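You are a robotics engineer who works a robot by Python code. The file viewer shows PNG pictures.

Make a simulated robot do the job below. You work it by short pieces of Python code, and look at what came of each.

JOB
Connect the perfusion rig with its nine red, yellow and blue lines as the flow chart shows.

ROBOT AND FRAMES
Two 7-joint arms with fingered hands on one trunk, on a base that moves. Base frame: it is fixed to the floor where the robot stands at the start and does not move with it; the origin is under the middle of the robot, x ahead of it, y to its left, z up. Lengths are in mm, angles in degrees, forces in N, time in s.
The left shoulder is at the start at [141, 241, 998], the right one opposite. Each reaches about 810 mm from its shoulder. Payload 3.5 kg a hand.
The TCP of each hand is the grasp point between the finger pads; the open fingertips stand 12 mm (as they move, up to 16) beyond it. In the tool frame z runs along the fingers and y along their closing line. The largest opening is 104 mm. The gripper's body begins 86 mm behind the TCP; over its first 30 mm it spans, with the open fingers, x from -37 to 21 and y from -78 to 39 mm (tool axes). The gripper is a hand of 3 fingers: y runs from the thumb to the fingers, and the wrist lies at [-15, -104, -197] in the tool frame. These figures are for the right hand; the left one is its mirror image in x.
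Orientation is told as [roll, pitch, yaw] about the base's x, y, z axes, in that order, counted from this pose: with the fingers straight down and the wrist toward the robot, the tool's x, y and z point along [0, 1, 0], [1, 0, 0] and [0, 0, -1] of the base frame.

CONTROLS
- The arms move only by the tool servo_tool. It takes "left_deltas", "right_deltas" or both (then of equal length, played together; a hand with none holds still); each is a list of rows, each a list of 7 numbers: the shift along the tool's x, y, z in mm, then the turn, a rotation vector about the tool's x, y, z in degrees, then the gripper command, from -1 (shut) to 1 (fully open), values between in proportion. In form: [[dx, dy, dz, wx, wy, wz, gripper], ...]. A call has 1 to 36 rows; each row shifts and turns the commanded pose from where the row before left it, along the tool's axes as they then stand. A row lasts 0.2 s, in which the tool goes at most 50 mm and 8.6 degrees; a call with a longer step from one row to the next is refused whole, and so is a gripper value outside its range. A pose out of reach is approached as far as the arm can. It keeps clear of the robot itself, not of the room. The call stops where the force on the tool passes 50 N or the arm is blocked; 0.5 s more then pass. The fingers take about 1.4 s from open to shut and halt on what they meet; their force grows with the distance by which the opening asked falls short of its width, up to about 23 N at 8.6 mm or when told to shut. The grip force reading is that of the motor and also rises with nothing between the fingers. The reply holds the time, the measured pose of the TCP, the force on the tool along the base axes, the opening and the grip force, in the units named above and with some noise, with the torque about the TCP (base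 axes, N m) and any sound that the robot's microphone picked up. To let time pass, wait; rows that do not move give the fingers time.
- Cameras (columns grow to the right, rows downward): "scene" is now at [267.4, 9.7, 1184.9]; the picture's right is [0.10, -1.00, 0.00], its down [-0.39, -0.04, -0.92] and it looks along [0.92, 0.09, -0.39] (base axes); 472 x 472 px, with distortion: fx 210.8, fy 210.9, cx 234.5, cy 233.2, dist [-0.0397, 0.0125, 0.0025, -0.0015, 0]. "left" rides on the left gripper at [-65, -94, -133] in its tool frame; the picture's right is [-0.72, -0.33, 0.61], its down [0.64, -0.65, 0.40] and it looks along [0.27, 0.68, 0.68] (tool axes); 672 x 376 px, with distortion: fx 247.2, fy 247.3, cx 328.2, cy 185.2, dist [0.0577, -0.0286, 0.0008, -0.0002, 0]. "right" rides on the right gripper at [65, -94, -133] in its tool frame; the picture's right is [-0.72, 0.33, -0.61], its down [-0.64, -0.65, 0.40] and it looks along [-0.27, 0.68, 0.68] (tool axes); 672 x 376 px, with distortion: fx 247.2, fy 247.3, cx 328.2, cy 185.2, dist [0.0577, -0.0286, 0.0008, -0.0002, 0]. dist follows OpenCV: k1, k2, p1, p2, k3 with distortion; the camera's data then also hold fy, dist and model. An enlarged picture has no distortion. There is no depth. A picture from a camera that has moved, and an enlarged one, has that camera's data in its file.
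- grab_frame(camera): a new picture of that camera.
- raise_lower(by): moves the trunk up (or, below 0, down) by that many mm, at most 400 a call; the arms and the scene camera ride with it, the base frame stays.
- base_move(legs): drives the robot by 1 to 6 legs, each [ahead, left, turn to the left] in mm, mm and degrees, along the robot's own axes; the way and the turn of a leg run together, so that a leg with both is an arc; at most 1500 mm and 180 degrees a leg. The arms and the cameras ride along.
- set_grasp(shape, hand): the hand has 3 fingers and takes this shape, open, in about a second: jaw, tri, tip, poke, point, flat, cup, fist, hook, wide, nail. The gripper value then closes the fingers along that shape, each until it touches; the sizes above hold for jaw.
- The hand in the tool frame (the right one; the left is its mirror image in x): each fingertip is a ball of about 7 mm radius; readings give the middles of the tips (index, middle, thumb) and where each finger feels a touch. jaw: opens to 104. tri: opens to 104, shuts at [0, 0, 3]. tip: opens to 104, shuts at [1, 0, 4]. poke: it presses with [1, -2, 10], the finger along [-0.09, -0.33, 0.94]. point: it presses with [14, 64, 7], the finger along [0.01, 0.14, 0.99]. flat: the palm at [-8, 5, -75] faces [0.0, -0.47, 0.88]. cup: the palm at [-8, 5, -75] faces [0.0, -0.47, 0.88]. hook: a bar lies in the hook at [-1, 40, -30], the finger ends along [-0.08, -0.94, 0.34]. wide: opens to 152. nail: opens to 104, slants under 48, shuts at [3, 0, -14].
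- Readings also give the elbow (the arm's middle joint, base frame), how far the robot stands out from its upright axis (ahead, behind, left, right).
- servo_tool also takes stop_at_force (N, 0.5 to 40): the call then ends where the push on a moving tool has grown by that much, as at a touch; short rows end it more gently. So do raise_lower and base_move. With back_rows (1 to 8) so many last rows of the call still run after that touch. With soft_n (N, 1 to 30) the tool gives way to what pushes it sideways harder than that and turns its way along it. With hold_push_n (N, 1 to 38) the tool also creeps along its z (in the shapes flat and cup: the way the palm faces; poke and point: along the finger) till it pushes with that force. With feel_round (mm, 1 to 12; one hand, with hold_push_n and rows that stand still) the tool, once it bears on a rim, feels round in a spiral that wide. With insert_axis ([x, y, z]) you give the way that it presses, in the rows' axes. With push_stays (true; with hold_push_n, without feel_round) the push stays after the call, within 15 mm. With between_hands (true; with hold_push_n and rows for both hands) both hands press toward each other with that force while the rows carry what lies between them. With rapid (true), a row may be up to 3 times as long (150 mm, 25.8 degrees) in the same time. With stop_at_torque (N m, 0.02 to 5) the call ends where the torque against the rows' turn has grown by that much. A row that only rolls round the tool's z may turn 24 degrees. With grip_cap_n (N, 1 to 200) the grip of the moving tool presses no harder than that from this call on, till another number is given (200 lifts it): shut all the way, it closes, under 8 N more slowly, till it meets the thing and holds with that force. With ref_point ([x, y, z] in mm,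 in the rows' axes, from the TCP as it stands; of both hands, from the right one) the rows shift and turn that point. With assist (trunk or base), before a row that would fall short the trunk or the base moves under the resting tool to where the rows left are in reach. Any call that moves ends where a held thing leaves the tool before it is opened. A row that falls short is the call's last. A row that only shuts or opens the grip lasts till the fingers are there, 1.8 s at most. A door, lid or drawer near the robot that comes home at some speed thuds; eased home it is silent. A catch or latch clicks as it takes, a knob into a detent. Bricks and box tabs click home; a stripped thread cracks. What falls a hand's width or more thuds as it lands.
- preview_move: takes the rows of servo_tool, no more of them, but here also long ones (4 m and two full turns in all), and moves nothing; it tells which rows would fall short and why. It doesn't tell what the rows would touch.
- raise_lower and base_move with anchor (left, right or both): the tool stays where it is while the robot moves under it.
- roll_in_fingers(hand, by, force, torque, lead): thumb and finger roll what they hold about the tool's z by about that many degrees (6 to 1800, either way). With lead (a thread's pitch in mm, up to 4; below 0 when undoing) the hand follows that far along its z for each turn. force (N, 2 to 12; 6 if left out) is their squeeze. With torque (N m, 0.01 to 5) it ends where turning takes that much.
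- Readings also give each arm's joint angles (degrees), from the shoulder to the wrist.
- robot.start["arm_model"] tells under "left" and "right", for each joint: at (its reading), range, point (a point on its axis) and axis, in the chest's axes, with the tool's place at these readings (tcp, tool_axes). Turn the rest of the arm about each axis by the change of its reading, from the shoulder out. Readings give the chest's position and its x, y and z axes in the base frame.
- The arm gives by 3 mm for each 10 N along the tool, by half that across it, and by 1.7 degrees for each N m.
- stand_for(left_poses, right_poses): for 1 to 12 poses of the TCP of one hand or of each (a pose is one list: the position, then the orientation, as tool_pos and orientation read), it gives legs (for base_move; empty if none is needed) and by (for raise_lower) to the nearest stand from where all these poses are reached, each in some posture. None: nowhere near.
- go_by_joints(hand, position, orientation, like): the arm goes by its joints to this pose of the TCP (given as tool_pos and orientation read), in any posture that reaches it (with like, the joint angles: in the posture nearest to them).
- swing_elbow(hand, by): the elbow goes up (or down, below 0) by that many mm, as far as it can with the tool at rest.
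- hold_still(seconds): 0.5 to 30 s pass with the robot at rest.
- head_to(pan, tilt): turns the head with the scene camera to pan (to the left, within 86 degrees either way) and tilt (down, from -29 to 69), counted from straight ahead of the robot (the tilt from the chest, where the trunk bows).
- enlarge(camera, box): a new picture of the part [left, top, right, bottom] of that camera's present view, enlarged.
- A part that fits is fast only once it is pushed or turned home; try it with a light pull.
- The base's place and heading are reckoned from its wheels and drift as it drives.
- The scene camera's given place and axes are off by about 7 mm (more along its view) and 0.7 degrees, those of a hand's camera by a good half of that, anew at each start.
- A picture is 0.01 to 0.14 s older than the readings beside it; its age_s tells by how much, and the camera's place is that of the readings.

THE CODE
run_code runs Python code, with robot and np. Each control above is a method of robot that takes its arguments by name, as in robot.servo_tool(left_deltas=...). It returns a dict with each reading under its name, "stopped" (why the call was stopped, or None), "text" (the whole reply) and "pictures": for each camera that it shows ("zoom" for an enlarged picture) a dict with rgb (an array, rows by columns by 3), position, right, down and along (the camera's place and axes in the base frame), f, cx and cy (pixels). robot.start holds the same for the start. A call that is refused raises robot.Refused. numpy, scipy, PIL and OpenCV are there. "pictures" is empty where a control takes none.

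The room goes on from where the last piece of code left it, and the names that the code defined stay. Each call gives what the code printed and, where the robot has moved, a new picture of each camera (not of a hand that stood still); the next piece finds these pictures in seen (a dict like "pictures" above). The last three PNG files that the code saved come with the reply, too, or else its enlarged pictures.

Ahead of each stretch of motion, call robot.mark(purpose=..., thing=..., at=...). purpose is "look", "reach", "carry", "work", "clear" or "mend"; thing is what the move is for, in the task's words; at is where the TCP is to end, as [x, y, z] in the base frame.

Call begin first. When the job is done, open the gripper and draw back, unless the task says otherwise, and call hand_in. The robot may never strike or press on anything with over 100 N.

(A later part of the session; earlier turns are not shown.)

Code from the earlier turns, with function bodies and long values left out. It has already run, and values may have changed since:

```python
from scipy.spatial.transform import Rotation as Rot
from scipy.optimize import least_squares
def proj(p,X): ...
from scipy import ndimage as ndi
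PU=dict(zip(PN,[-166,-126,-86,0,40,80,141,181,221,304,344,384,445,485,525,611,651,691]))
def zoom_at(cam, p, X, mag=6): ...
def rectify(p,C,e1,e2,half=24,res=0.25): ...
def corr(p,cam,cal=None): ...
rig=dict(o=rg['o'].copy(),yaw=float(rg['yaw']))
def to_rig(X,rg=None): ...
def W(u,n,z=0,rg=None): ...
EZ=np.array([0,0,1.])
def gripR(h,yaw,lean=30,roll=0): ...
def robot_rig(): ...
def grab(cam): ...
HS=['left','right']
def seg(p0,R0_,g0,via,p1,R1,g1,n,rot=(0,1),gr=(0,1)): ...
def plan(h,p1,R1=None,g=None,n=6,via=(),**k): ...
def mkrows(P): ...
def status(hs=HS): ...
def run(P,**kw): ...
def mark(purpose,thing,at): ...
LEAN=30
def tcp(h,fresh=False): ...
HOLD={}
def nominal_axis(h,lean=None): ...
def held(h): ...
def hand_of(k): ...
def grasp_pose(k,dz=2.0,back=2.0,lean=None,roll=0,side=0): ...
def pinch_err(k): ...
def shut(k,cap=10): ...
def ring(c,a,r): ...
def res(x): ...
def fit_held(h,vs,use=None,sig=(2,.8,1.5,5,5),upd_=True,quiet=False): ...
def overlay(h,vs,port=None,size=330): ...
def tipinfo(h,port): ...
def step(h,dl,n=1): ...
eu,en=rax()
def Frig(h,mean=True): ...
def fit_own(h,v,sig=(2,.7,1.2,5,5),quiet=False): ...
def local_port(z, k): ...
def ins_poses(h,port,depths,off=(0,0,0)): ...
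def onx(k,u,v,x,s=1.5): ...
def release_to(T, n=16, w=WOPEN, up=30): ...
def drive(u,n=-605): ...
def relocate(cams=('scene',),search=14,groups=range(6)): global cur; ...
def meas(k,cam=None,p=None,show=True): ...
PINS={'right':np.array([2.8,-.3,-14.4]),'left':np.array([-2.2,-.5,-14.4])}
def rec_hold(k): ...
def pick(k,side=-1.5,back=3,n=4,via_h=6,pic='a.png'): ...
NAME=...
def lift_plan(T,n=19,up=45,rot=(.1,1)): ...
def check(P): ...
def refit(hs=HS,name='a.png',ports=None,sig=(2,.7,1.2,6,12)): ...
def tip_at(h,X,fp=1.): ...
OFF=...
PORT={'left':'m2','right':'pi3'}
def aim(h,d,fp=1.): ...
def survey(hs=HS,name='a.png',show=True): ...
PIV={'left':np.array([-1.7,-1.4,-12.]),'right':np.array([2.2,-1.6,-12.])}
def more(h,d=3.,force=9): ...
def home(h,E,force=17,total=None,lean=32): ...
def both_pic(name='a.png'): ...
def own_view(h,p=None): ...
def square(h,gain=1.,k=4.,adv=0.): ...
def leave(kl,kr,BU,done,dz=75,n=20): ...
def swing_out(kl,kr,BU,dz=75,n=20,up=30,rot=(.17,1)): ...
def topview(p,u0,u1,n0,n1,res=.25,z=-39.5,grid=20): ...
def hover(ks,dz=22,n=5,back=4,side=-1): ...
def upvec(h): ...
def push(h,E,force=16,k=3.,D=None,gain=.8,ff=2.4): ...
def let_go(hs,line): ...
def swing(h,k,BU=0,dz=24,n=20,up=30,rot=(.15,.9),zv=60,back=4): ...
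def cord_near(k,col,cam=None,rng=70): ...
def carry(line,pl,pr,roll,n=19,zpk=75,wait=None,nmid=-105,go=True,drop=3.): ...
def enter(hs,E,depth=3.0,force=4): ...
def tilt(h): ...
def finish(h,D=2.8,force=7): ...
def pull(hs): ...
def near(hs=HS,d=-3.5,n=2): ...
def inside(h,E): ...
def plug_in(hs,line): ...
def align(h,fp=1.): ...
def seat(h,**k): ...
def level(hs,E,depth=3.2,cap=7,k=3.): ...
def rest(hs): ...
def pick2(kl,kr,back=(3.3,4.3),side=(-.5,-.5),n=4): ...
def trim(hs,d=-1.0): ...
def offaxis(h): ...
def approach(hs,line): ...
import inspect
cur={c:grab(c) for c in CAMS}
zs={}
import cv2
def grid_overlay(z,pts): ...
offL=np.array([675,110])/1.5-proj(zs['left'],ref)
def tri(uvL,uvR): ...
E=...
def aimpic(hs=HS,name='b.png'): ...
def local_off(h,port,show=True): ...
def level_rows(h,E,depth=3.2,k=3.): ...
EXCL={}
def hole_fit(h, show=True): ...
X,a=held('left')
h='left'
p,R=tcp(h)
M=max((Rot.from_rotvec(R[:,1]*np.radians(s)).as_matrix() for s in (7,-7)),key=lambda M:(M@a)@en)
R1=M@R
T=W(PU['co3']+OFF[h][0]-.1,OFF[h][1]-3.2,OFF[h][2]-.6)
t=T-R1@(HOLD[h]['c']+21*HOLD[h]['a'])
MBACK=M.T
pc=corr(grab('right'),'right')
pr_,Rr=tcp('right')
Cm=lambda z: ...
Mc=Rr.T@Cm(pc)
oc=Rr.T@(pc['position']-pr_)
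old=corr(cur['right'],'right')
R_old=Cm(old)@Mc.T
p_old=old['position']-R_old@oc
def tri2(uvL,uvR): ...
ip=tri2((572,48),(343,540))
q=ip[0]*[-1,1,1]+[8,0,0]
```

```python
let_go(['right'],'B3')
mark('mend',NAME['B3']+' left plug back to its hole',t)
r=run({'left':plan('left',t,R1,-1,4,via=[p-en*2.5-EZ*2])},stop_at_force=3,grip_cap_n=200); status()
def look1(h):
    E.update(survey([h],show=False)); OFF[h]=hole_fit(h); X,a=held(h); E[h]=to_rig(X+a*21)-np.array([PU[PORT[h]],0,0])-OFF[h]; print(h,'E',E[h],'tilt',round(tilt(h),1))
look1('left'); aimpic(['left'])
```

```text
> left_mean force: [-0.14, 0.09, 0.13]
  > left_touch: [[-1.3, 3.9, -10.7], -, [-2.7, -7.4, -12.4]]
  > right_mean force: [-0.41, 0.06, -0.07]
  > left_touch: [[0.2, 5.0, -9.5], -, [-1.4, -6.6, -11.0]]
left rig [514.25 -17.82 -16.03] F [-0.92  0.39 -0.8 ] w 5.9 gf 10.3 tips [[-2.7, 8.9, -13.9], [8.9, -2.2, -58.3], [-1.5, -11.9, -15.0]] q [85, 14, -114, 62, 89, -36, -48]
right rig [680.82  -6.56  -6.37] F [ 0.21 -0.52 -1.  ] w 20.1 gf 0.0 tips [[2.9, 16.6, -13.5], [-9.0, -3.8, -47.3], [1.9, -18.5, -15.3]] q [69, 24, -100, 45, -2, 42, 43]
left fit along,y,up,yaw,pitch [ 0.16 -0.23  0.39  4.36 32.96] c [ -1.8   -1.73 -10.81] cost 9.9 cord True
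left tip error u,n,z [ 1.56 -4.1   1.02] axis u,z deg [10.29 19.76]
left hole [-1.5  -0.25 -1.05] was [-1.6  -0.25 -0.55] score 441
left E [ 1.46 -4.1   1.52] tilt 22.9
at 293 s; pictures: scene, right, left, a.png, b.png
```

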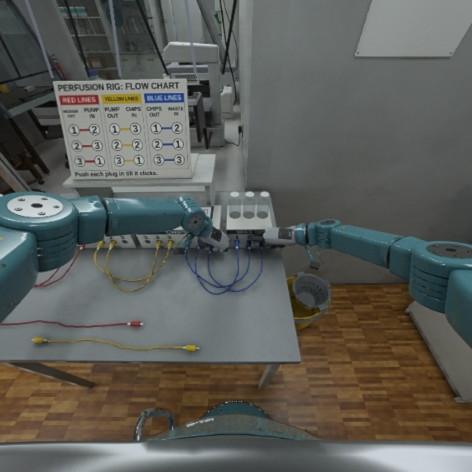

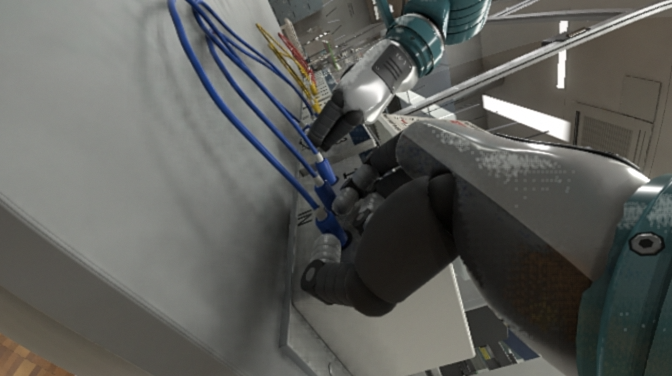

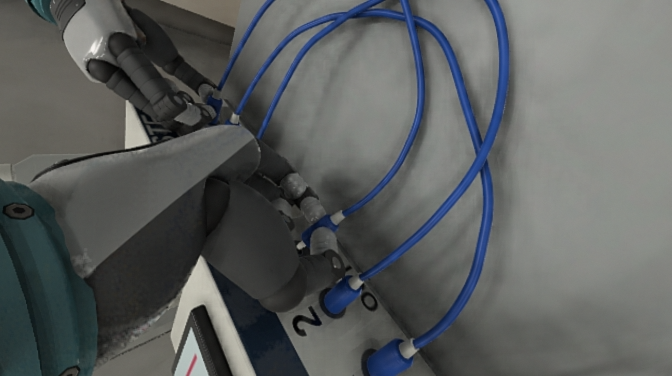

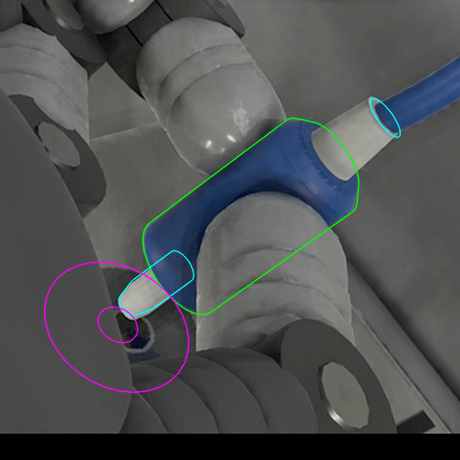

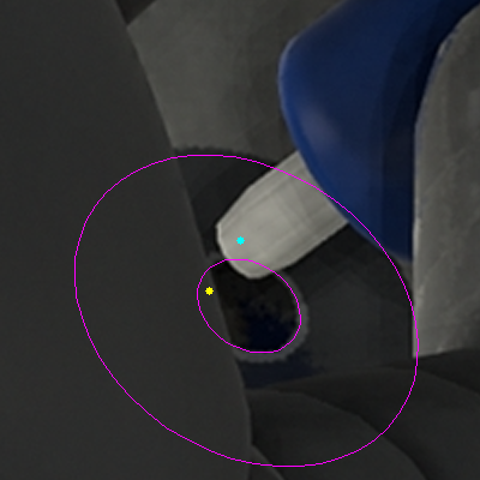

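```python
def goto_tip(h,tgt,n=2,force=3):
    p,R=tcp(h); d=np.array(tgt)-E[h]; t=p+d[0]*eu+d[1]*en+d[2]*EZ; lat=d[0]*eu+d[2]*EZ
    rows=[(p+lat*min(1,1.5*i/n)+d[1]*en*i/n,R,-1) for i in range(1,n+1)]
    return run({h:rows},stop_at_force=force)
mark('work',NAME['B3']+' into its ports',aim('left',9,0)[0])
goto_tip('left',(-.2,-1.6,-.6)); status(['left']); look1('left'); aimpic(['left'])
```

```text
> left_touch: [[-1.8, 3.9, -10.2], -, [-2.0, -7.2, -11.3]]
left rig [512.12 -13.84 -19.11] F [-0.01 -0.54  0.2 ] w 5.9 gf 9.7 tips [[-2.7, 8.9, -13.9], [8.9, -2.2, -58.3], [-1.5, -11.9, -15.0]] q [84, 13, -113, 61, 90, -36, -49]
left fit along,y,up,yaw,pitch [-0.06 -0.23  1.01  4.26 37.77] c [ -1.67  -1.73 -11.45] cost 10.9 cord True
left tip error u,n,z [ 0.31 -0.88  0.05] axis u,z deg [11.09 22.92]
left hole [-2.04 -0.17 -1.2 ] was [-1.94 -0.17 -0.9 ] score 361
left E [ 0.41 -0.88  0.35] tilt 26.4
at 294 s; pictures: scene, left, a.png, b.png
```

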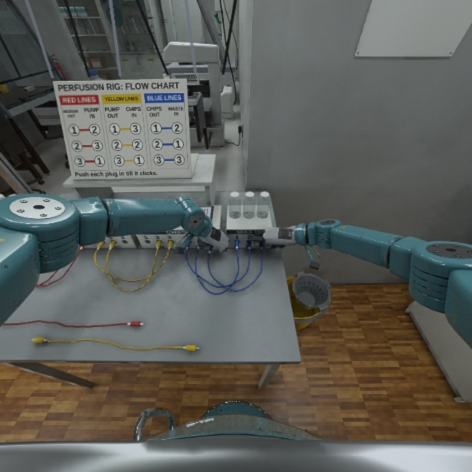

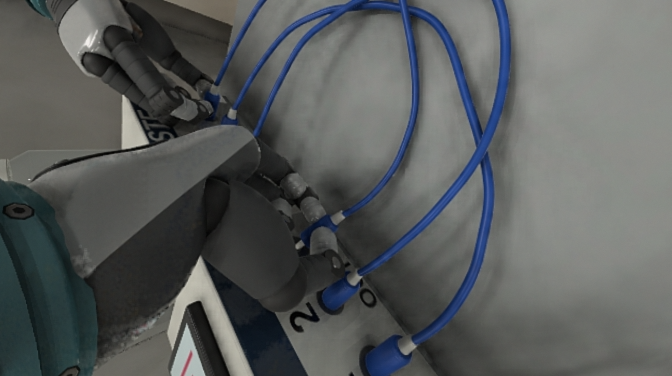

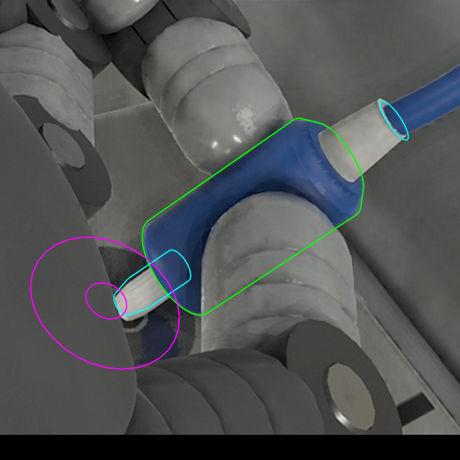

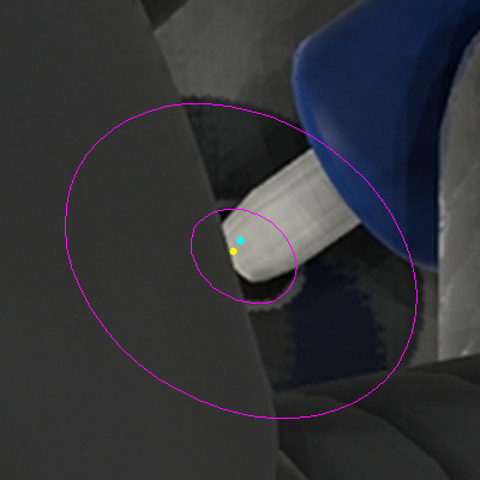

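```python
goto_tip('left',(.1,1.9,.45),n=3,force=3); status(['left']); look1('left'); aimpic(['left'])
```

```text
> left_touch: [[-2.3, 4.2, -10.0], -, [-2.4, -7.3, -9.8]]
left rig [512.72 -12.64 -19.88] F [-0.81 -1.4   0.3 ] w 5.4 gf 10.1 tips [[-4.3, 8.0, -13.9], [8.9, -2.2, -58.3], [-3.1, -12.4, -15.1]] q [84, 13, -113, 60, 90, -37, -50]
left fit along,y,up,yaw,pitch [-0.99  0.08  0.59  3.22 37.68] c [ -2.7   -2.12 -11.55] cost 10.8 cord True
left tip error u,n,z [ 0.16  0.64 -0.14] axis u,z deg [10.23 23.25]
left hole [-2.14 -1.48 -1.83] was [-1.94 -1.48 -1.53] score 425
left E [0.36 0.64 0.16] tilt 26.3
at 295 s; pictures: scene, a.png, b.png
```

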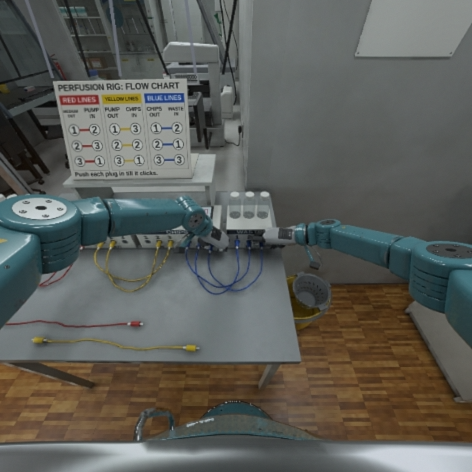

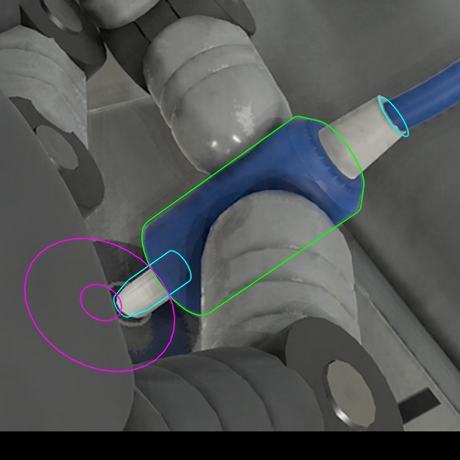

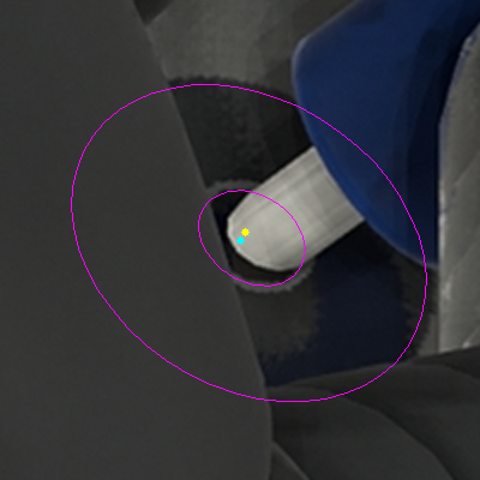

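```python
h='left'; rows=level_rows(h,E,depth=3.6); R=rows[0][1]; rv=Rot.from_matrix(MBACK).as_rotvec()
rows=rows+[rows[-1]]; out=[]
for (q,Q,g),s in zip(rows,(0,0,.1,.45,.85,1)):
    M=Rot.from_rotvec(rv*s).as_matrix(); pv=q+Q@PIV[h]; out.append((pv-M@Q@PIV[h],M@Q,g))
print([to_rig(q[0]+q[1]@PIV[h])-to_rig(tcp(h)[0]+R@PIV[h]) for q in out])
r=run({h:out},grip_cap_n=7); status([h])
HOLD[h]['a']=nominal_axis(h)*.98+HOLD[h]['a']*.2; HOLD[h]['a']/=np.linalg.norm(HOLD[h]['a'])
E.update(survey([h],show=True)); print(tilt(h),inside(h,E)); aimpic([h])
```

```text
[array([0.27, 0.67, 0.67]), array([1.42, 0.2 , 3.54]), array([2.75, 0.08, 6.84]), array([3.69, 0.44, 9.18]), array([3.69, 0.44, 9.18]), array([3.69, 0.44, 9.18])]
  > left_touch: [[-1.8, 4.4, -9.2], -, [-1.6, -8.4, -10.5]]
left rig [515.68 -12.02 -10.56] F [-0.79 -2.38 -2.5 ] w 5.9 gf 7.3 tips [[-3.1, 9.6, -12.8], [8.5, -1.9, -58.3], [-3.0, -12.6, -15.1]] q [86, 15, -117, 68, 78, -31, -39]
left fit along,y,up,yaw,pitch [-1.1  -0.19 -1.09  0.87  9.18] c [ -3.62  -1.69 -10.15] cost 7.8 cord True
    co2 (array([-1.72, -1.64]), 68, 26.8)
    co3 (array([-1.06, -1.77]), 42, 19.5)
left co3 offset u,n,z [-1.85 -1.61 -0.6 ]
left tip error u,n,z [-0.08  2.1   0.23] axis u,z deg [3.14 8.44]
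9.04064069763695 True
at 297 s; pictures: scene, left, a.png, b.png
```

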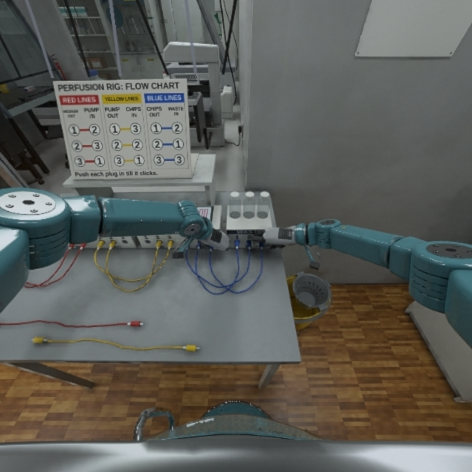

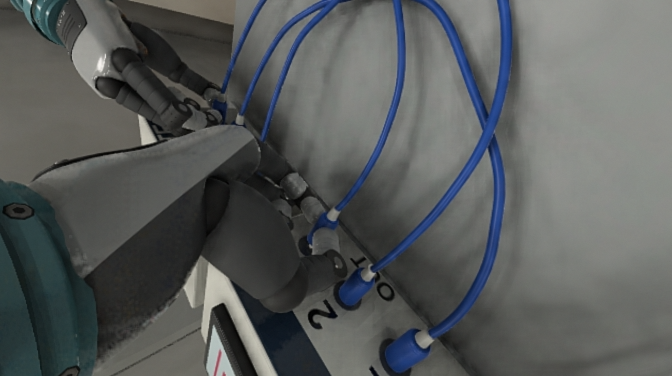

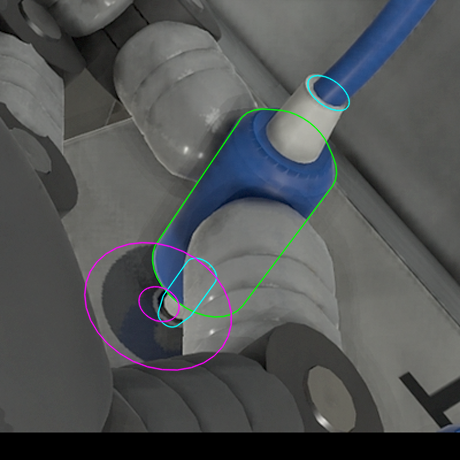

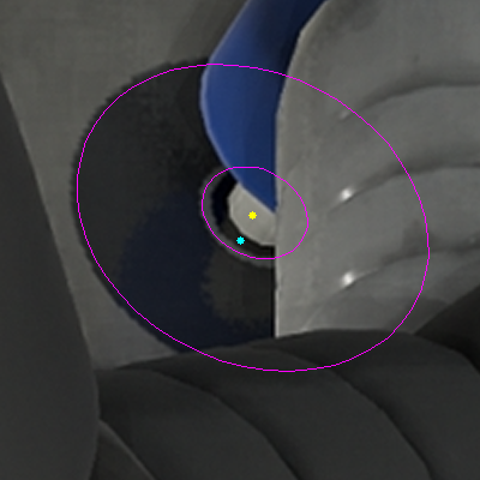

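```python
print(rest(['left']))
```

```text
> left_touch: [[-1.2, 4.2, -8.5], -, [-2.2, -8.4, -9.7]]
left F [-0.53 -2.81 -2.1 ] gf 7.7
left fit along,y,up,yaw,pitch [-1.21  0.17 -1.49  1.86 -1.1 ] c [-3.93 -1.53 -9.86] cost 10.2 cord True
left tip error u,n,z [0.16 2.97 0.22] axis u,z deg [ 0.51 -1.38]
  > left_touch: [[-1.0, 3.5, -11.0], -, [-3.8, -8.2, -9.0]]
left push 10.3 F [ -1.78 -13.25  -4.9 ] pinch [  2.28 -11.64   3.38] gf 23.1 no click
left fit along,y,up,yaw,pitch [-3.43  0.27 -1.78 -1.87 -2.95] c [ -5.99  -1.18 -10.72] cost 9.6 cord True
left tip error u,n,z [ 0.14  6.58 -0.09] axis u,z deg [-3.95 -1.48]
  > left_touch: [[-0.5, 4.2, -9.5], [16.3, 21.0, -27.5], [-4.1, -8.0, -9.1]]
  > heard: snap
left finish F [ -0.14 -15.02  -4.  ] pinch [ 1.57 -8.2   3.74] CLICK
  > left_touch: [[-1.0, 4.7, -9.3], -, [-1.0, -7.9, -8.8]]
  > left_touch: [[-1.0, 4.8, -7.8], -, [0.3, -6.3, -8.7]]
left pull [-0.86  2.86 -3.3 ] pinch [ -0.43 -11.13   2.64]
True
at 302 s; pictures: scene, left, a.png
```

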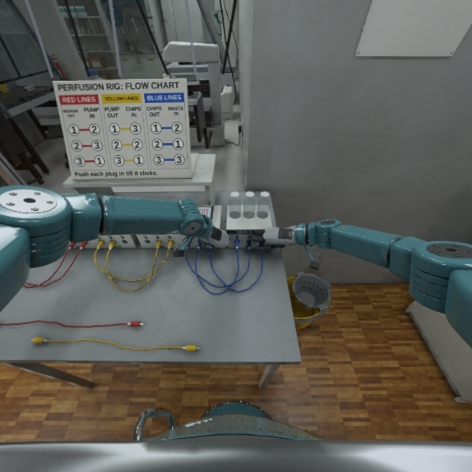

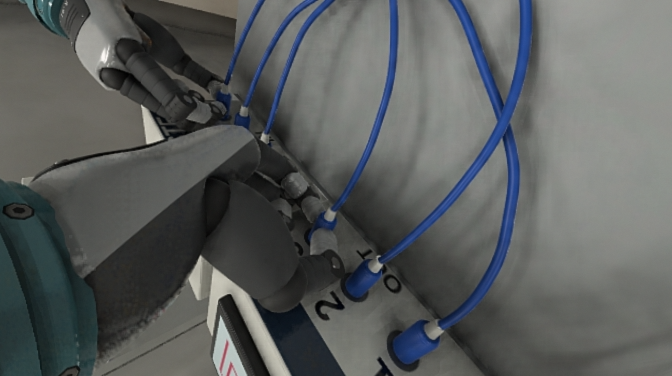

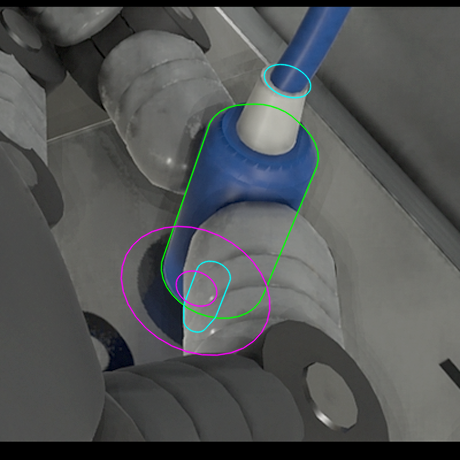

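```python
EXCL.clear()
u0,n0,_=robot_rig()
def nominal_port_pose(h,u,d=9,roll=20):
    R=gripR(h,rig['yaw'],LEAN,roll); return W(u,d-21,0)-R@PINS[h],R
def test_station(us,ns,poses):
    sh=(us-u0)*eu+(ns-n0)*en; out={}
    for h,L in poses.items():
        p,R=tcp(h); rows=[]; p0,R0=p,R
        rows+=seg(p0,R0,-1,[],p0+EZ*60-en*60,R0,-1,2); p0=rows[-1][0]
        ends=[]
        for t,Rt in L:
            rows+=seg(p0,R0,-1,[(p0+t-sh)/2+EZ*100],t-sh,Rt,-1,10); p0,R0=rows[-1][0],Rt; ends.append(len(rows))
        tx=[l for l in robot.preview_move(**mkrows({h:rows}))['text'].split('\n') if 'fingertips at' not in l]
        out[h]=tx[0][:230]
    return out
for us,ns in [(275,-610),(275,-630),(275,-645),(275,-660),(275,-675)]:
    poses={h:[grasp_pose('Y3'+h[0],dz=0,back=3.5),nominal_port_pose(h,PU['po3' if h=='left' else 'ci1'],12)] for h in HS}
    print(us,ns,test_station(us,ns,poses))
```

```text
275 -610 {'left': 'every row is in reach', 'right': 'every row is in reach'}
275 -630 {'left': 'every row is in reach', 'right': 'every row is in reach'}
275 -645 {'left': 'every row is in reach', 'right': 'every row is in reach'}
275 -660 {'left': 'every row is in reach', 'right': 'right hand would fall short: row 22 (row 22: the arm is stretched; short by 6.0 mm and 1.0 degrees; the last pose is in reach with the trunk moved by -100.0 mm; with assist the robot looks for a place from which the rows are in re'}
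275 -675 {'left': 'left hand would fall short: row 22 (row 22: the arm is stretched; short by 9.0 mm and 2.0 degrees; the last pose is in reach with the trunk moved by -150.0 mm; with assist the robot looks for a place from which the rows are in rea', 'right': 'right hand would fall short: row 22 (row 22: the arm is stretched; short by 17.0 mm and 4.0 degrees; the last pose is in reach with the trunk moved by -150.0 mm; with assist the robot looks for a place from which the rows are in r'}
at 302 s; pictures: scene
```

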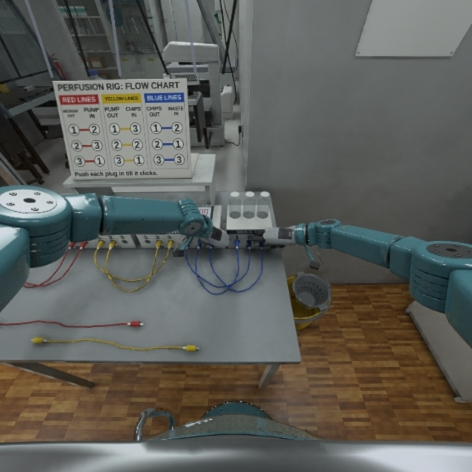

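```python
def swing(h,k,BU=0,dz=24,n=20,up=30,rot=(.15,.9),zv=60,back=4,BN=0):
    t,Rt=grasp_pose(k,dz=dz,back=back,side=-1); t=t-eu*BU-en*BN; p,R=tcp(h); u_=R@np.array([0,0,-1.])
    m=to_rig((p+t)/2); via=[W(m[0],min(to_rig(t)[1]*.7,-115),zv)]
    if dz<50: via.append(t+EZ*55)
    return plan(h,t,Rt,None,n,via=[p+u_*up,p+u_*up*2.2]+via,rot=rot)
STU,STN_=275,-622
let_go(['left'],'B3')
P={h:swing(h,'Y3'+h[0],STU-u0,dz=70,n=21,zv=60,rot=(.12,1),back=3.5,BN=STN_-n0) for h in HS}
mark('reach',NAME['Y3']+' plugs',grasp_pose('Y3r',dz=24)[0])
if check(P):
    r=run(P); status()
    if not r['stopped']:
        drive(STU,STN_); relocate(); status()
```

```text
> left_mean force: [-0.15, 0.37, -0.17]
  > right_mean force: [0.23, 0.01, 0.01]
spread 407 166 max turn 6.9 ['every row is in reach']
left rig [ 412.51 -289.21   23.38] F [ 0.28 -0.12 -0.3 ] w 20.9 gf 0.0 tips [[-2.4, 17.4, -13.5], [8.8, -4.1, -46.7], [-3.0, -18.4, -13.5]] q [79, 25, -122, 134, 28, -115, 104]
right rig [ 818.4  -301.16   24.98] F [ 0.43  0.25 -0.4 ] w 20.1 gf 0.0 tips [[2.9, 16.6, -13.5], [-9.0, -3.8, -47.3], [1.9, -18.5, -15.3]] q [81, 29, -127, 139, 29, -115, 111]
robot at [ 273.34 -622.48   -1.14]
scene {'m3': [-0.3, 0.8], 'pi1': [-0.4, 1.3], 'po3': [0.1, 2.1], 'ci1': [0.3, 2.0]}
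rig {'o': array([840.46, 315.18, 891.63]), 'yaw': 22.678844896570737} chi2 0.19 robot [ 274.8  -620.7    -0.98]
left rig [  93.49 -302.74   24.73] F [ 0.58 -0.68  0.2 ] w 20.9 gf 0.1 tips [[-2.4, 17.4, -13.5], [8.8, -4.1, -46.7], [-3.0, -18.4, -13.5]] q [79, 25, -122, 134, 28, -115, 104]
right rig [ 498.27 -324.86   25.07] F [-0.03  0.45 -0.1 ] w 20.1 gf 0.1 tips [[2.9, 16.6, -13.5], [-9.0, -3.8, -47.3], [1.9, -18.5, -15.3]] q [81, 29, -127, 139, 28, -115, 110]
at 311 s; pictures: scene, right, left, 1545_zoom.png, 1546_zoom.png, 1547_zoom.png
```

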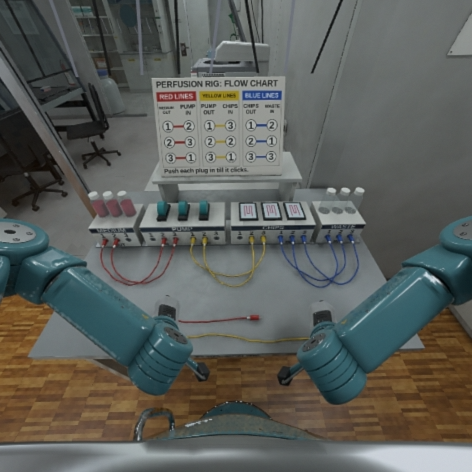

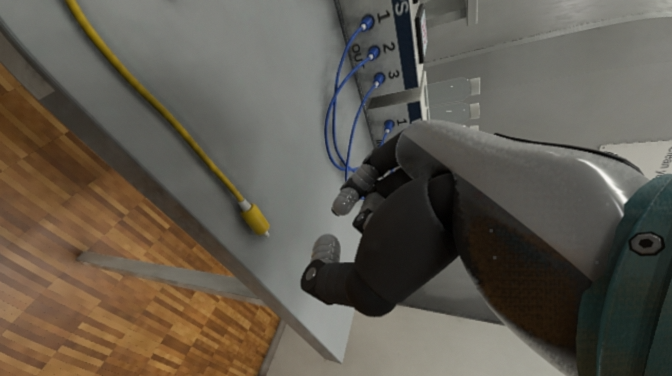

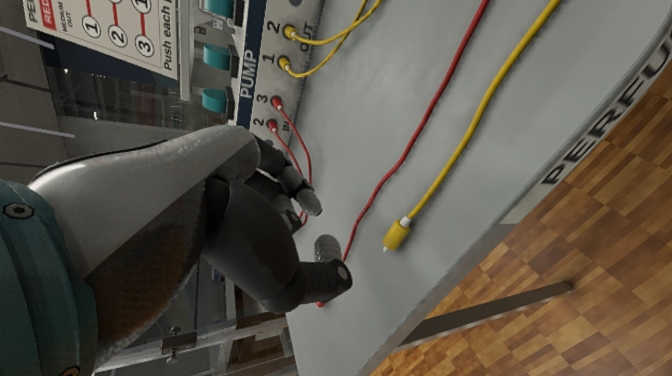

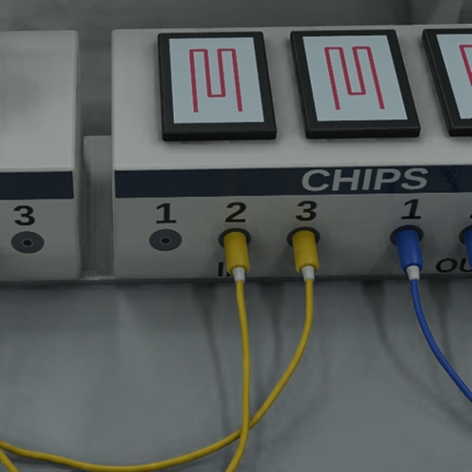

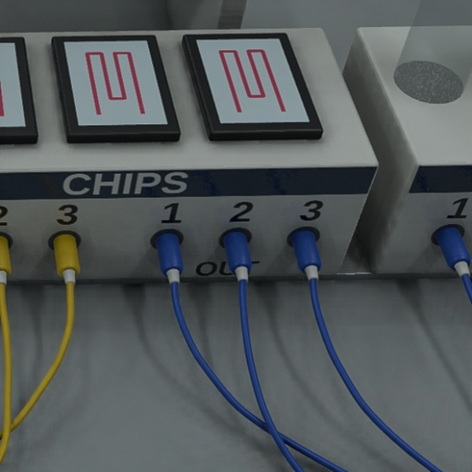

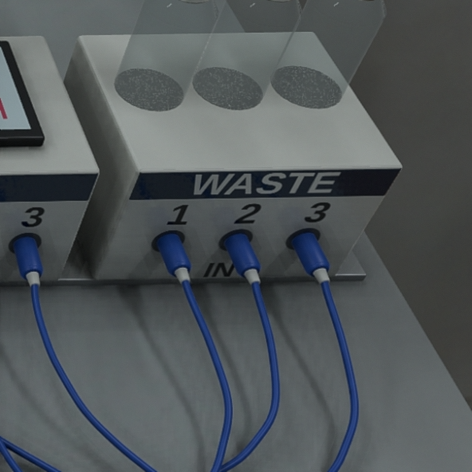

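```python
for k in ('Y3l','Y3r'): meas(k); cord_near(k,'RY')
P={}
for k in ('Y3l','Y3r'):
    t,R=grasp_pose(k,dz=20,back=4,side=-1); P[hand_of(k)]=plan(hand_of(k),t,R,None,5,via=[t+EZ*18])
if check(P):
    r=run(P); status()
    for k in ('Y3l','Y3r'): meas(k); print('  pinch',pinch_err(k))
    cord_near('Y3l','R'); both_pic('b.png')
```

```text
Y3l left [  94.14 -307.39   87.61] was [  94.01 -306.19] 87.9 err 0.12
Y3l R [(-25, [44]), (-10, [47]), (0, [-58, 47]), (10, [47])]
Y3l Y [(-25, [-60, 2]), (-10, [-58, -2]), (0, [-57, 3]), (10, [-56, 3])]
Y3r right [ 488.84 -322.5   -92.05] was [ 489.77 -320.72] -91.7 err 0.05
Y3r R [(-25, []), (-10, []), (0, []), (10, [-57])]
Y3r Y [(-25, [-68, -49, 3]), (-10, [-66, -45, -3]), (0, [-64, -43, 3]), (10, [-63, -40, 3])]
spread 405 405 max turn 0.3 ['every row is in reach']
left rig [  88.25 -307.    -28.  ] F [0.07 0.95 0.  ] w 20.9 gf 0.1 tips [[-2.4, 17.4, -13.5], [8.8, -4.1, -46.7], [-3.0, -18.4, -13.5]] q [74, 23, -127, 127, 23, -111, 106]
right rig [ 493.28 -322.4   -26.67] F [-0.31  0.56 -0.2 ] w 20.1 gf 0.0 tips [[2.9, 16.6, -13.5], [-9.0, -3.8, -47.3], [1.9, -18.5, -15.3]] q [76, 26, -131, 130, 23, -110, 112]
Y3l left [  95.16 -307.95   85.77] was [  94.14 -307.39] 87.6 err 0.33
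  pinch [-3.25 -0.38 18.54]
Y3r right [ 487.92 -321.52  -91.63] was [ 488.84 -322.5 ] -92.0 err 0.23
  pinch [-4.19 -0.98 19.64]
Y3l R [(-25, [-64, -62, -59, 44]), (-10, [-62, -62, -57, 46]), (0, [-58, 46]), (10, [-59, 46])]
at 313 s; pictures: scene, right, left, b.png
```

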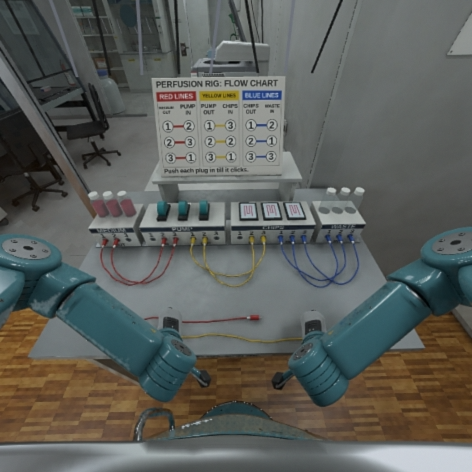

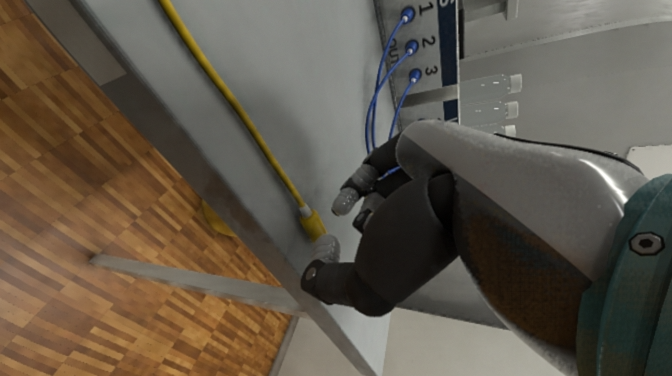

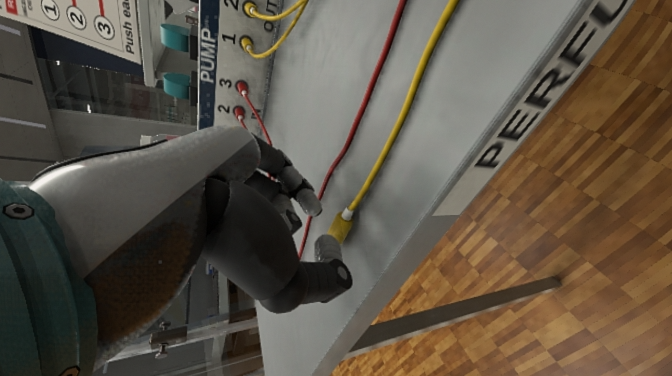

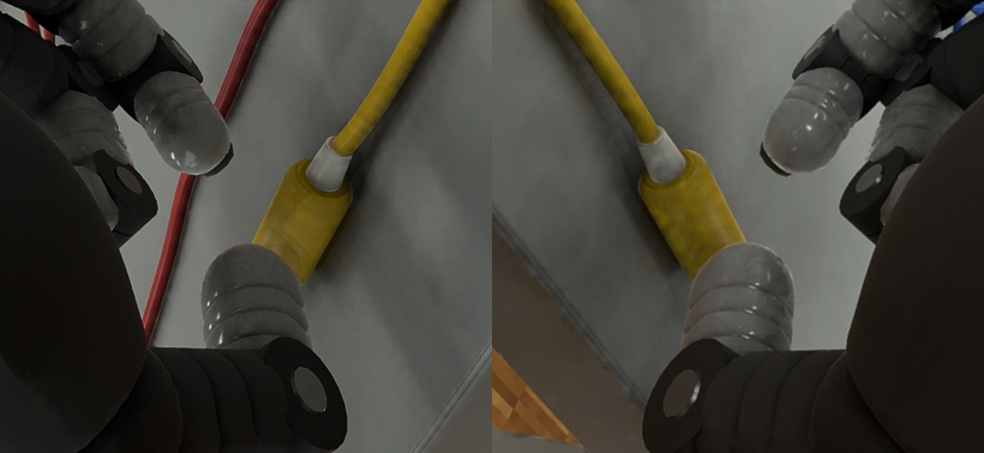

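```python
mark('reach',NAME['Y3']+' plugs',grasp_pose('Y3r')[0])
ok=pick2('Y3l','Y3r',back=(3.8,3.8)); print(ok)
```

```text
STOPPED: stopped in row 7 (right hand): the force on the tool changed by as much as was asked; the commanded pose now lies on the row's line, as far along as the tool got
  > right_touch: [[5.8, 12.6, -6.5], -, -]
pinch [array([-4.83, -1.08,  0.8 ]), array([-2.57, -1.51,  4.07])]
  > left_mean force: [0.78, 0.33, 3.11]
  > left_touch: [[-6.6, 5.7, -9.6], -, [-4.0, -7.1, -12.7]]
  > right_mean force: [0.79, 0.0, 3.43]
  > right_touch: [[7.4, 6.1, -7.1], -, [5.0, -9.5, -10.2]]
left held at [-0.4  -1.   -9.55] pinch err [-3.98  0.87  1.48]
right held at [  3.95  -1.   -11.25] pinch err [-0.58  0.47  1.85]
left rig [  89.14 -305.7   -45.13] F [0.42 1.78 4.4 ] w 10.2 gf 8.6 tips [[-3.9, 10.5, -14.6], [8.8, -4.1, -46.7], [-2.0, -12.6, -15.1]] q [72, 23, -128, 124, 20, -109, 107]
right rig [ 497.02 -321.02  -44.39] F [1.66 1.91 5.5 ] w 11.9 gf 10.4 tips [[3.7, 12.2, -13.7], [-9.0, -3.8, -47.3], [2.0, -14.4, -15.1]] q [74, 26, -132, 127, 21, -108, 111]
True
at 316 s; pictures: scene, right, left, b.png
```

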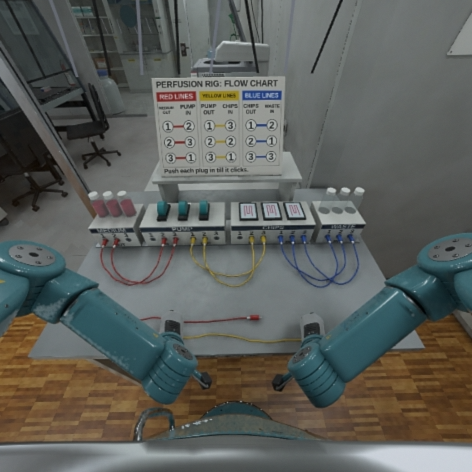

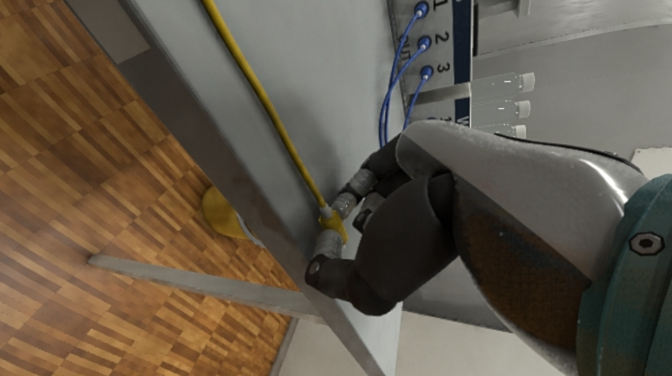

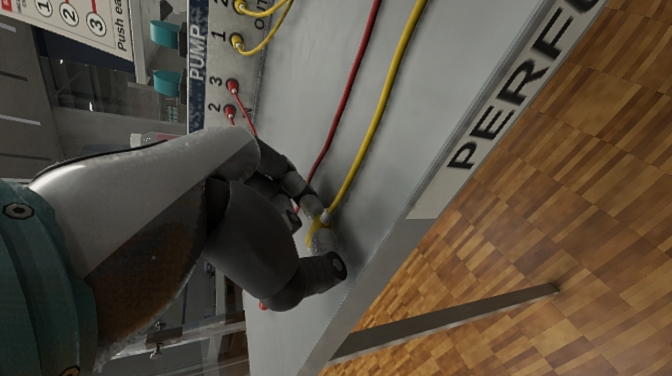

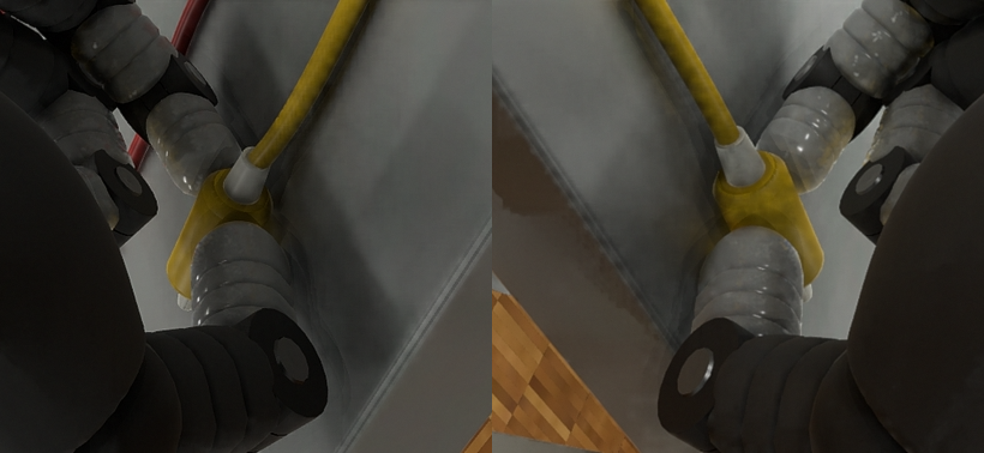

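```python
P={h:[(tcp(h)[0]+EZ*.6,tcp(h)[1],-1)]*2 for h in HS}
r=run(P,grip_cap_n=14); status()
for k in ('Y3l','Y3r'): rec_hold(k)
refit(HS,'a.png')
```

```text
> left_touch: [[-2.9, 5.0, -11.8], -, [-2.9, -7.5, -13.1]]
  > right_touch: [[3.8, 6.5, -9.7], -, [2.0, -6.6, -12.3]]
left rig [  89.56 -307.56  -45.53] F [0.78 0.32 2.6 ] w 8.3 gf 13.9 tips [[-4.1, 10.2, -14.1], [8.7, -3.9, -54.8], [-2.8, -12.1, -16.2]] q [71, 23, -128, 124, 20, -109, 107]
right rig [ 496.32 -324.12  -43.84] F [ 0.54 -0.01  4.1 ] w 7.7 gf 13.5 tips [[4.4, 10.1, -13.4], [-8.6, -4.5, -56.2], [3.0, -12.0, -15.1]] q [74, 26, -132, 127, 21, -108, 111]
left held at [ 0.02 -1.   -9.31] pinch err [-4.47 -0.94  1.08]
right held at [  3.43  -1.   -10.95] pinch err [-1.18 -2.63  2.41]
left fit along,y,up,yaw,pitch [-0.52  0.3   1.25  0.85  2.67] c [  0.2   -0.65 -10.65] cost 8.2 cord True
right fit along,y,up,yaw,pitch [-3.33 -4.49  2.77 -0.58 -0.01] c [  4.92  -5.44 -15.02] cost 117.5 cord True
at 317 s; pictures: scene, right, a.png
```

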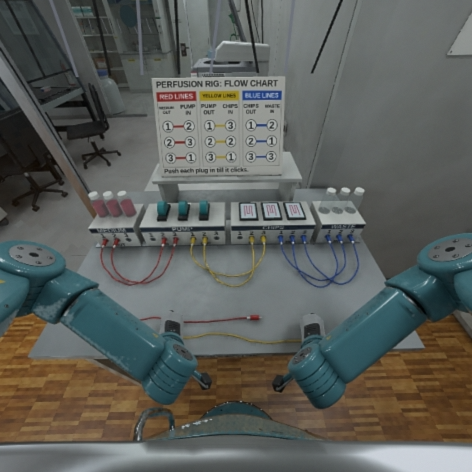

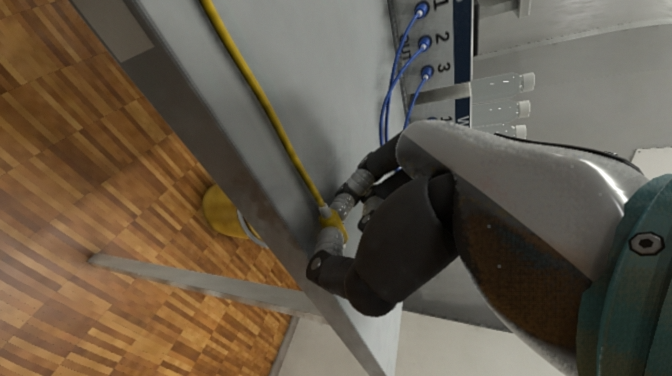

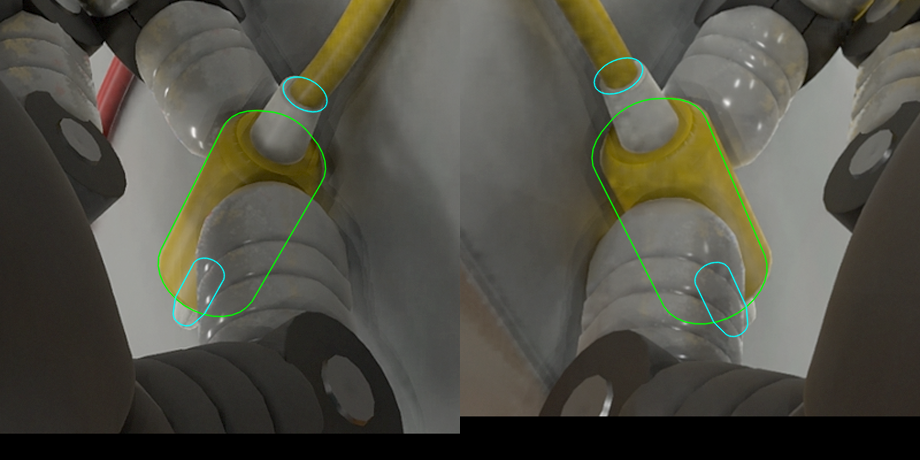

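```python
rec_hold('Y3r'); print(HOLD['right'])
EE=carry('Y3','po3','ci1',dict(left=20,right=20),n=23,zpk=70,wait=(78,-24,28),nmid=-110,go=False)
```

```text
right held at [  3.43  -1.   -10.95] pinch err [-1.18 -2.63  2.41]
{'c': array([  3.43,  -1.  , -10.95]), 'a': array([-0.87,  0.  ,  0.5 ]), 'col': 'Y', 'k': 'Y3r'}
spread 406 166 max turn 6.0 ['every row is in reach']
[  89.7  -306.88  -37.58] [ 496.2  -323.41  -36.04]
[  91.51 -299.58  -15.97] [ 494.6  -315.81  -15.  ]
[  96.66 -282.81    9.17] [ 490.17 -298.59    9.25]
[ 106.2  -257.29   33.62] [ 482.15 -272.87   33.01]
[ 120.69 -224.87   53.51] [ 470.2  -240.71   53.49]
[ 139.95 -188.2    64.93] [ 454.42 -204.48   68.26]
[ 162.26 -151.     64.55] [ 435.52 -166.88   75.05]
[ 183.97 -117.26   52.04] [ 415.34 -131.02   72.12]
[201.15 -88.9   31.7 ] [397.28 -99.81  59.79]
[211.8  -64.9   10.25] [385.15 -74.28  42.32]
[216.22 -43.75  -5.98] [380.16 -53.13  27.15]
[216.86 -26.82 -12.84] [379.51 -36.55  20.36]
at 317 s; pictures: scene
```

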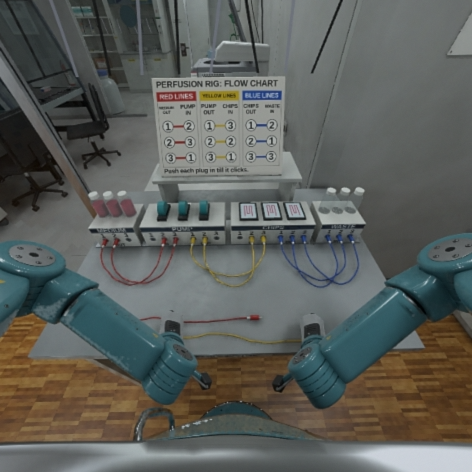

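```python
EE=carry('Y3','po3','ci1',dict(left=20,right=20),n=25,zpk=115,wait=(78,-24,28),nmid=-105,drop=3.)
if EE: E=EE; look1('left'); aimpic(['left'])
```

```text
spread 406 166 max turn 5.5 ['every row is in reach']
  > left_touch: [[-2.3, 4.5, -11.8], -, [-3.0, -6.1, -12.4]]
  > right_touch: [[2.4, 3.9, -11.2], -, [3.4, -7.0, -11.8]]
left rig [215.93 -28.02 -16.03] F [-0.09  0.04 -0.6 ] w 6.8 gf 10.5 tips [[-2.5, 9.4, -13.6], [8.0, -1.9, -58.8], [-3.0, -12.7, -15.1]] q [86, 12, -118, 65, 79, -31, -37]
right rig [379.81 -34.9   18.41] F [ 0.48  0.12 -0.1 ] w 6.1 gf 10.5 tips [[3.9, 9.1, -14.2], [-9.0, -2.5, -58.7], [3.2, -13.0, -14.9]] q [95, 18, -124, 76, 84, -27, -39]
left fit along,y,up,yaw,pitch [-0.77  0.01  1.25  0.82 14.37] c [ -0.02  -1.64 -10.78] cost 7.0 cord True
right fit along,y,up,yaw,pitch [-2.71 -3.93  1.95 -0.35 18.52] c [  4.8   -5.88 -14.  ] cost 93.1 cord True
left tip error u,n,z [ -0.27 -12.3    0.16] axis u,z deg [ 4.75 12.71]
right tip error u,n,z [ 78.49 -27.02  35.53] axis u,z deg [-5.91 16.67]
left fit along,y,up,yaw,pitch [-0.77  0.    1.25  0.78 14.38] c [ -0.02  -1.65 -10.78] cost 7.1 cord True
left tip error u,n,z [ -0.28 -12.3    0.17] axis u,z deg [ 4.73 12.73]
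left hole [-2.78 -0.68 -0.1 ] was [-0.28 -0.68 -2.2 ] score 142
left E [  2.22 -12.3   -1.93] tilt 13.7
at 322 s; pictures: scene, right, left, a.png, b.png
```

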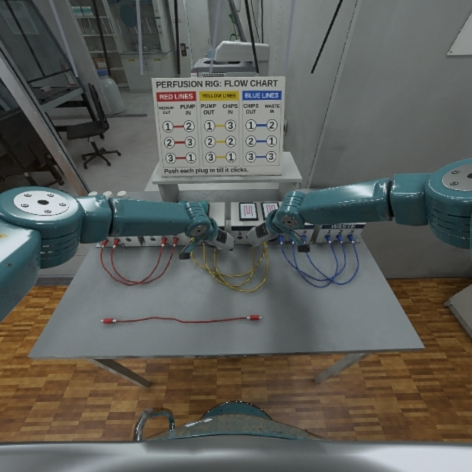

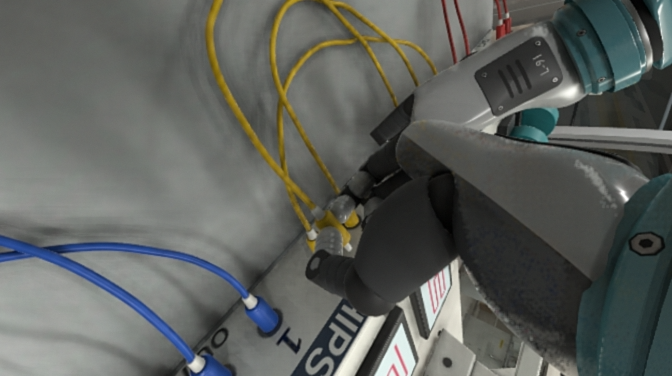

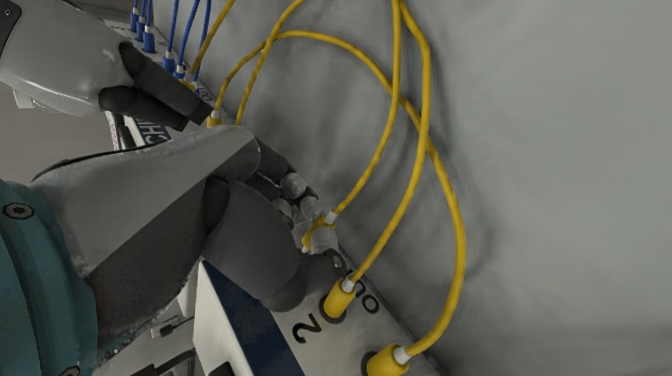

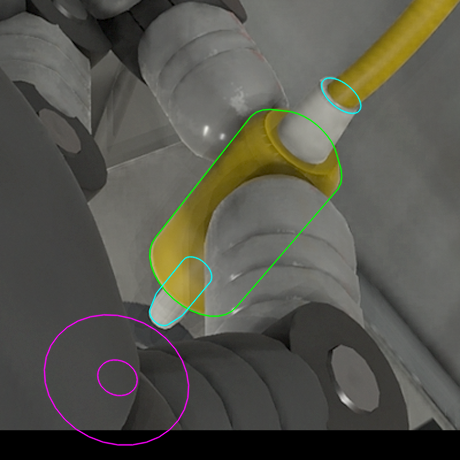

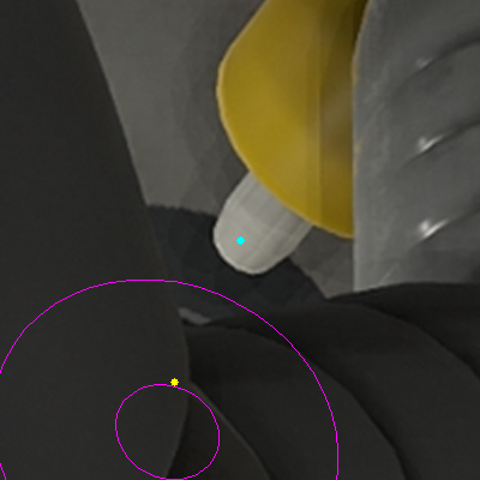

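```python
s=inspect.getsource(hole_fit).replace("    return out","    return out if S.max()>280 else o"); exec(s)
E.update(survey(['left'],show=False))
mark('work',NAME['Y3']+' into its ports',aim('left',9,0)[0])
goto_tip('left',(-.2,-2.6,-.5),n=3); status(['left']); look1('left'); aimpic(['left'])
```

```text
left fit along,y,up,yaw,pitch [-0.78 -0.    1.26  0.77 14.38] c [ -0.02  -1.65 -10.79] cost 7.1 cord True
left tip error u,n,z [ -0.28 -12.31   0.18] axis u,z deg [ 4.72 12.74]
  > left_touch: [[-3.5, 5.6, -10.9], -, [-2.7, -6.7, -10.6]]
  > right_touch: [[2.9, 4.3, -11.0], -, [3.4, -7.2, -11.7]]
left rig [215.56 -16.59 -17.2 ] F [-0.67 -1.35 -0.3 ] w 6.8 gf 10.0 tips [[-2.5, 9.4, -13.6], [8.0, -1.9, -58.8], [-4.7, -12.0, -14.7]] q [85, 11, -117, 61, 82, -31, -42]
left fit along,y,up,yaw,pitch [-0.78 -0.45  1.03 -2.97 22.35] c [ -0.14  -1.75 -10.58] cost 7.9 cord True
left tip error u,n,z [-0.39 -1.83  1.5 ] axis u,z deg [ 3.64 20.47]
left hole [-0.69 -0.58 -2.75] was [-1.09 -0.58 -2.05] score 607
left E [-0.79 -1.83  2.2 ] tilt 21.3
at 323 s; pictures: scene, left, a.png, b.png
```

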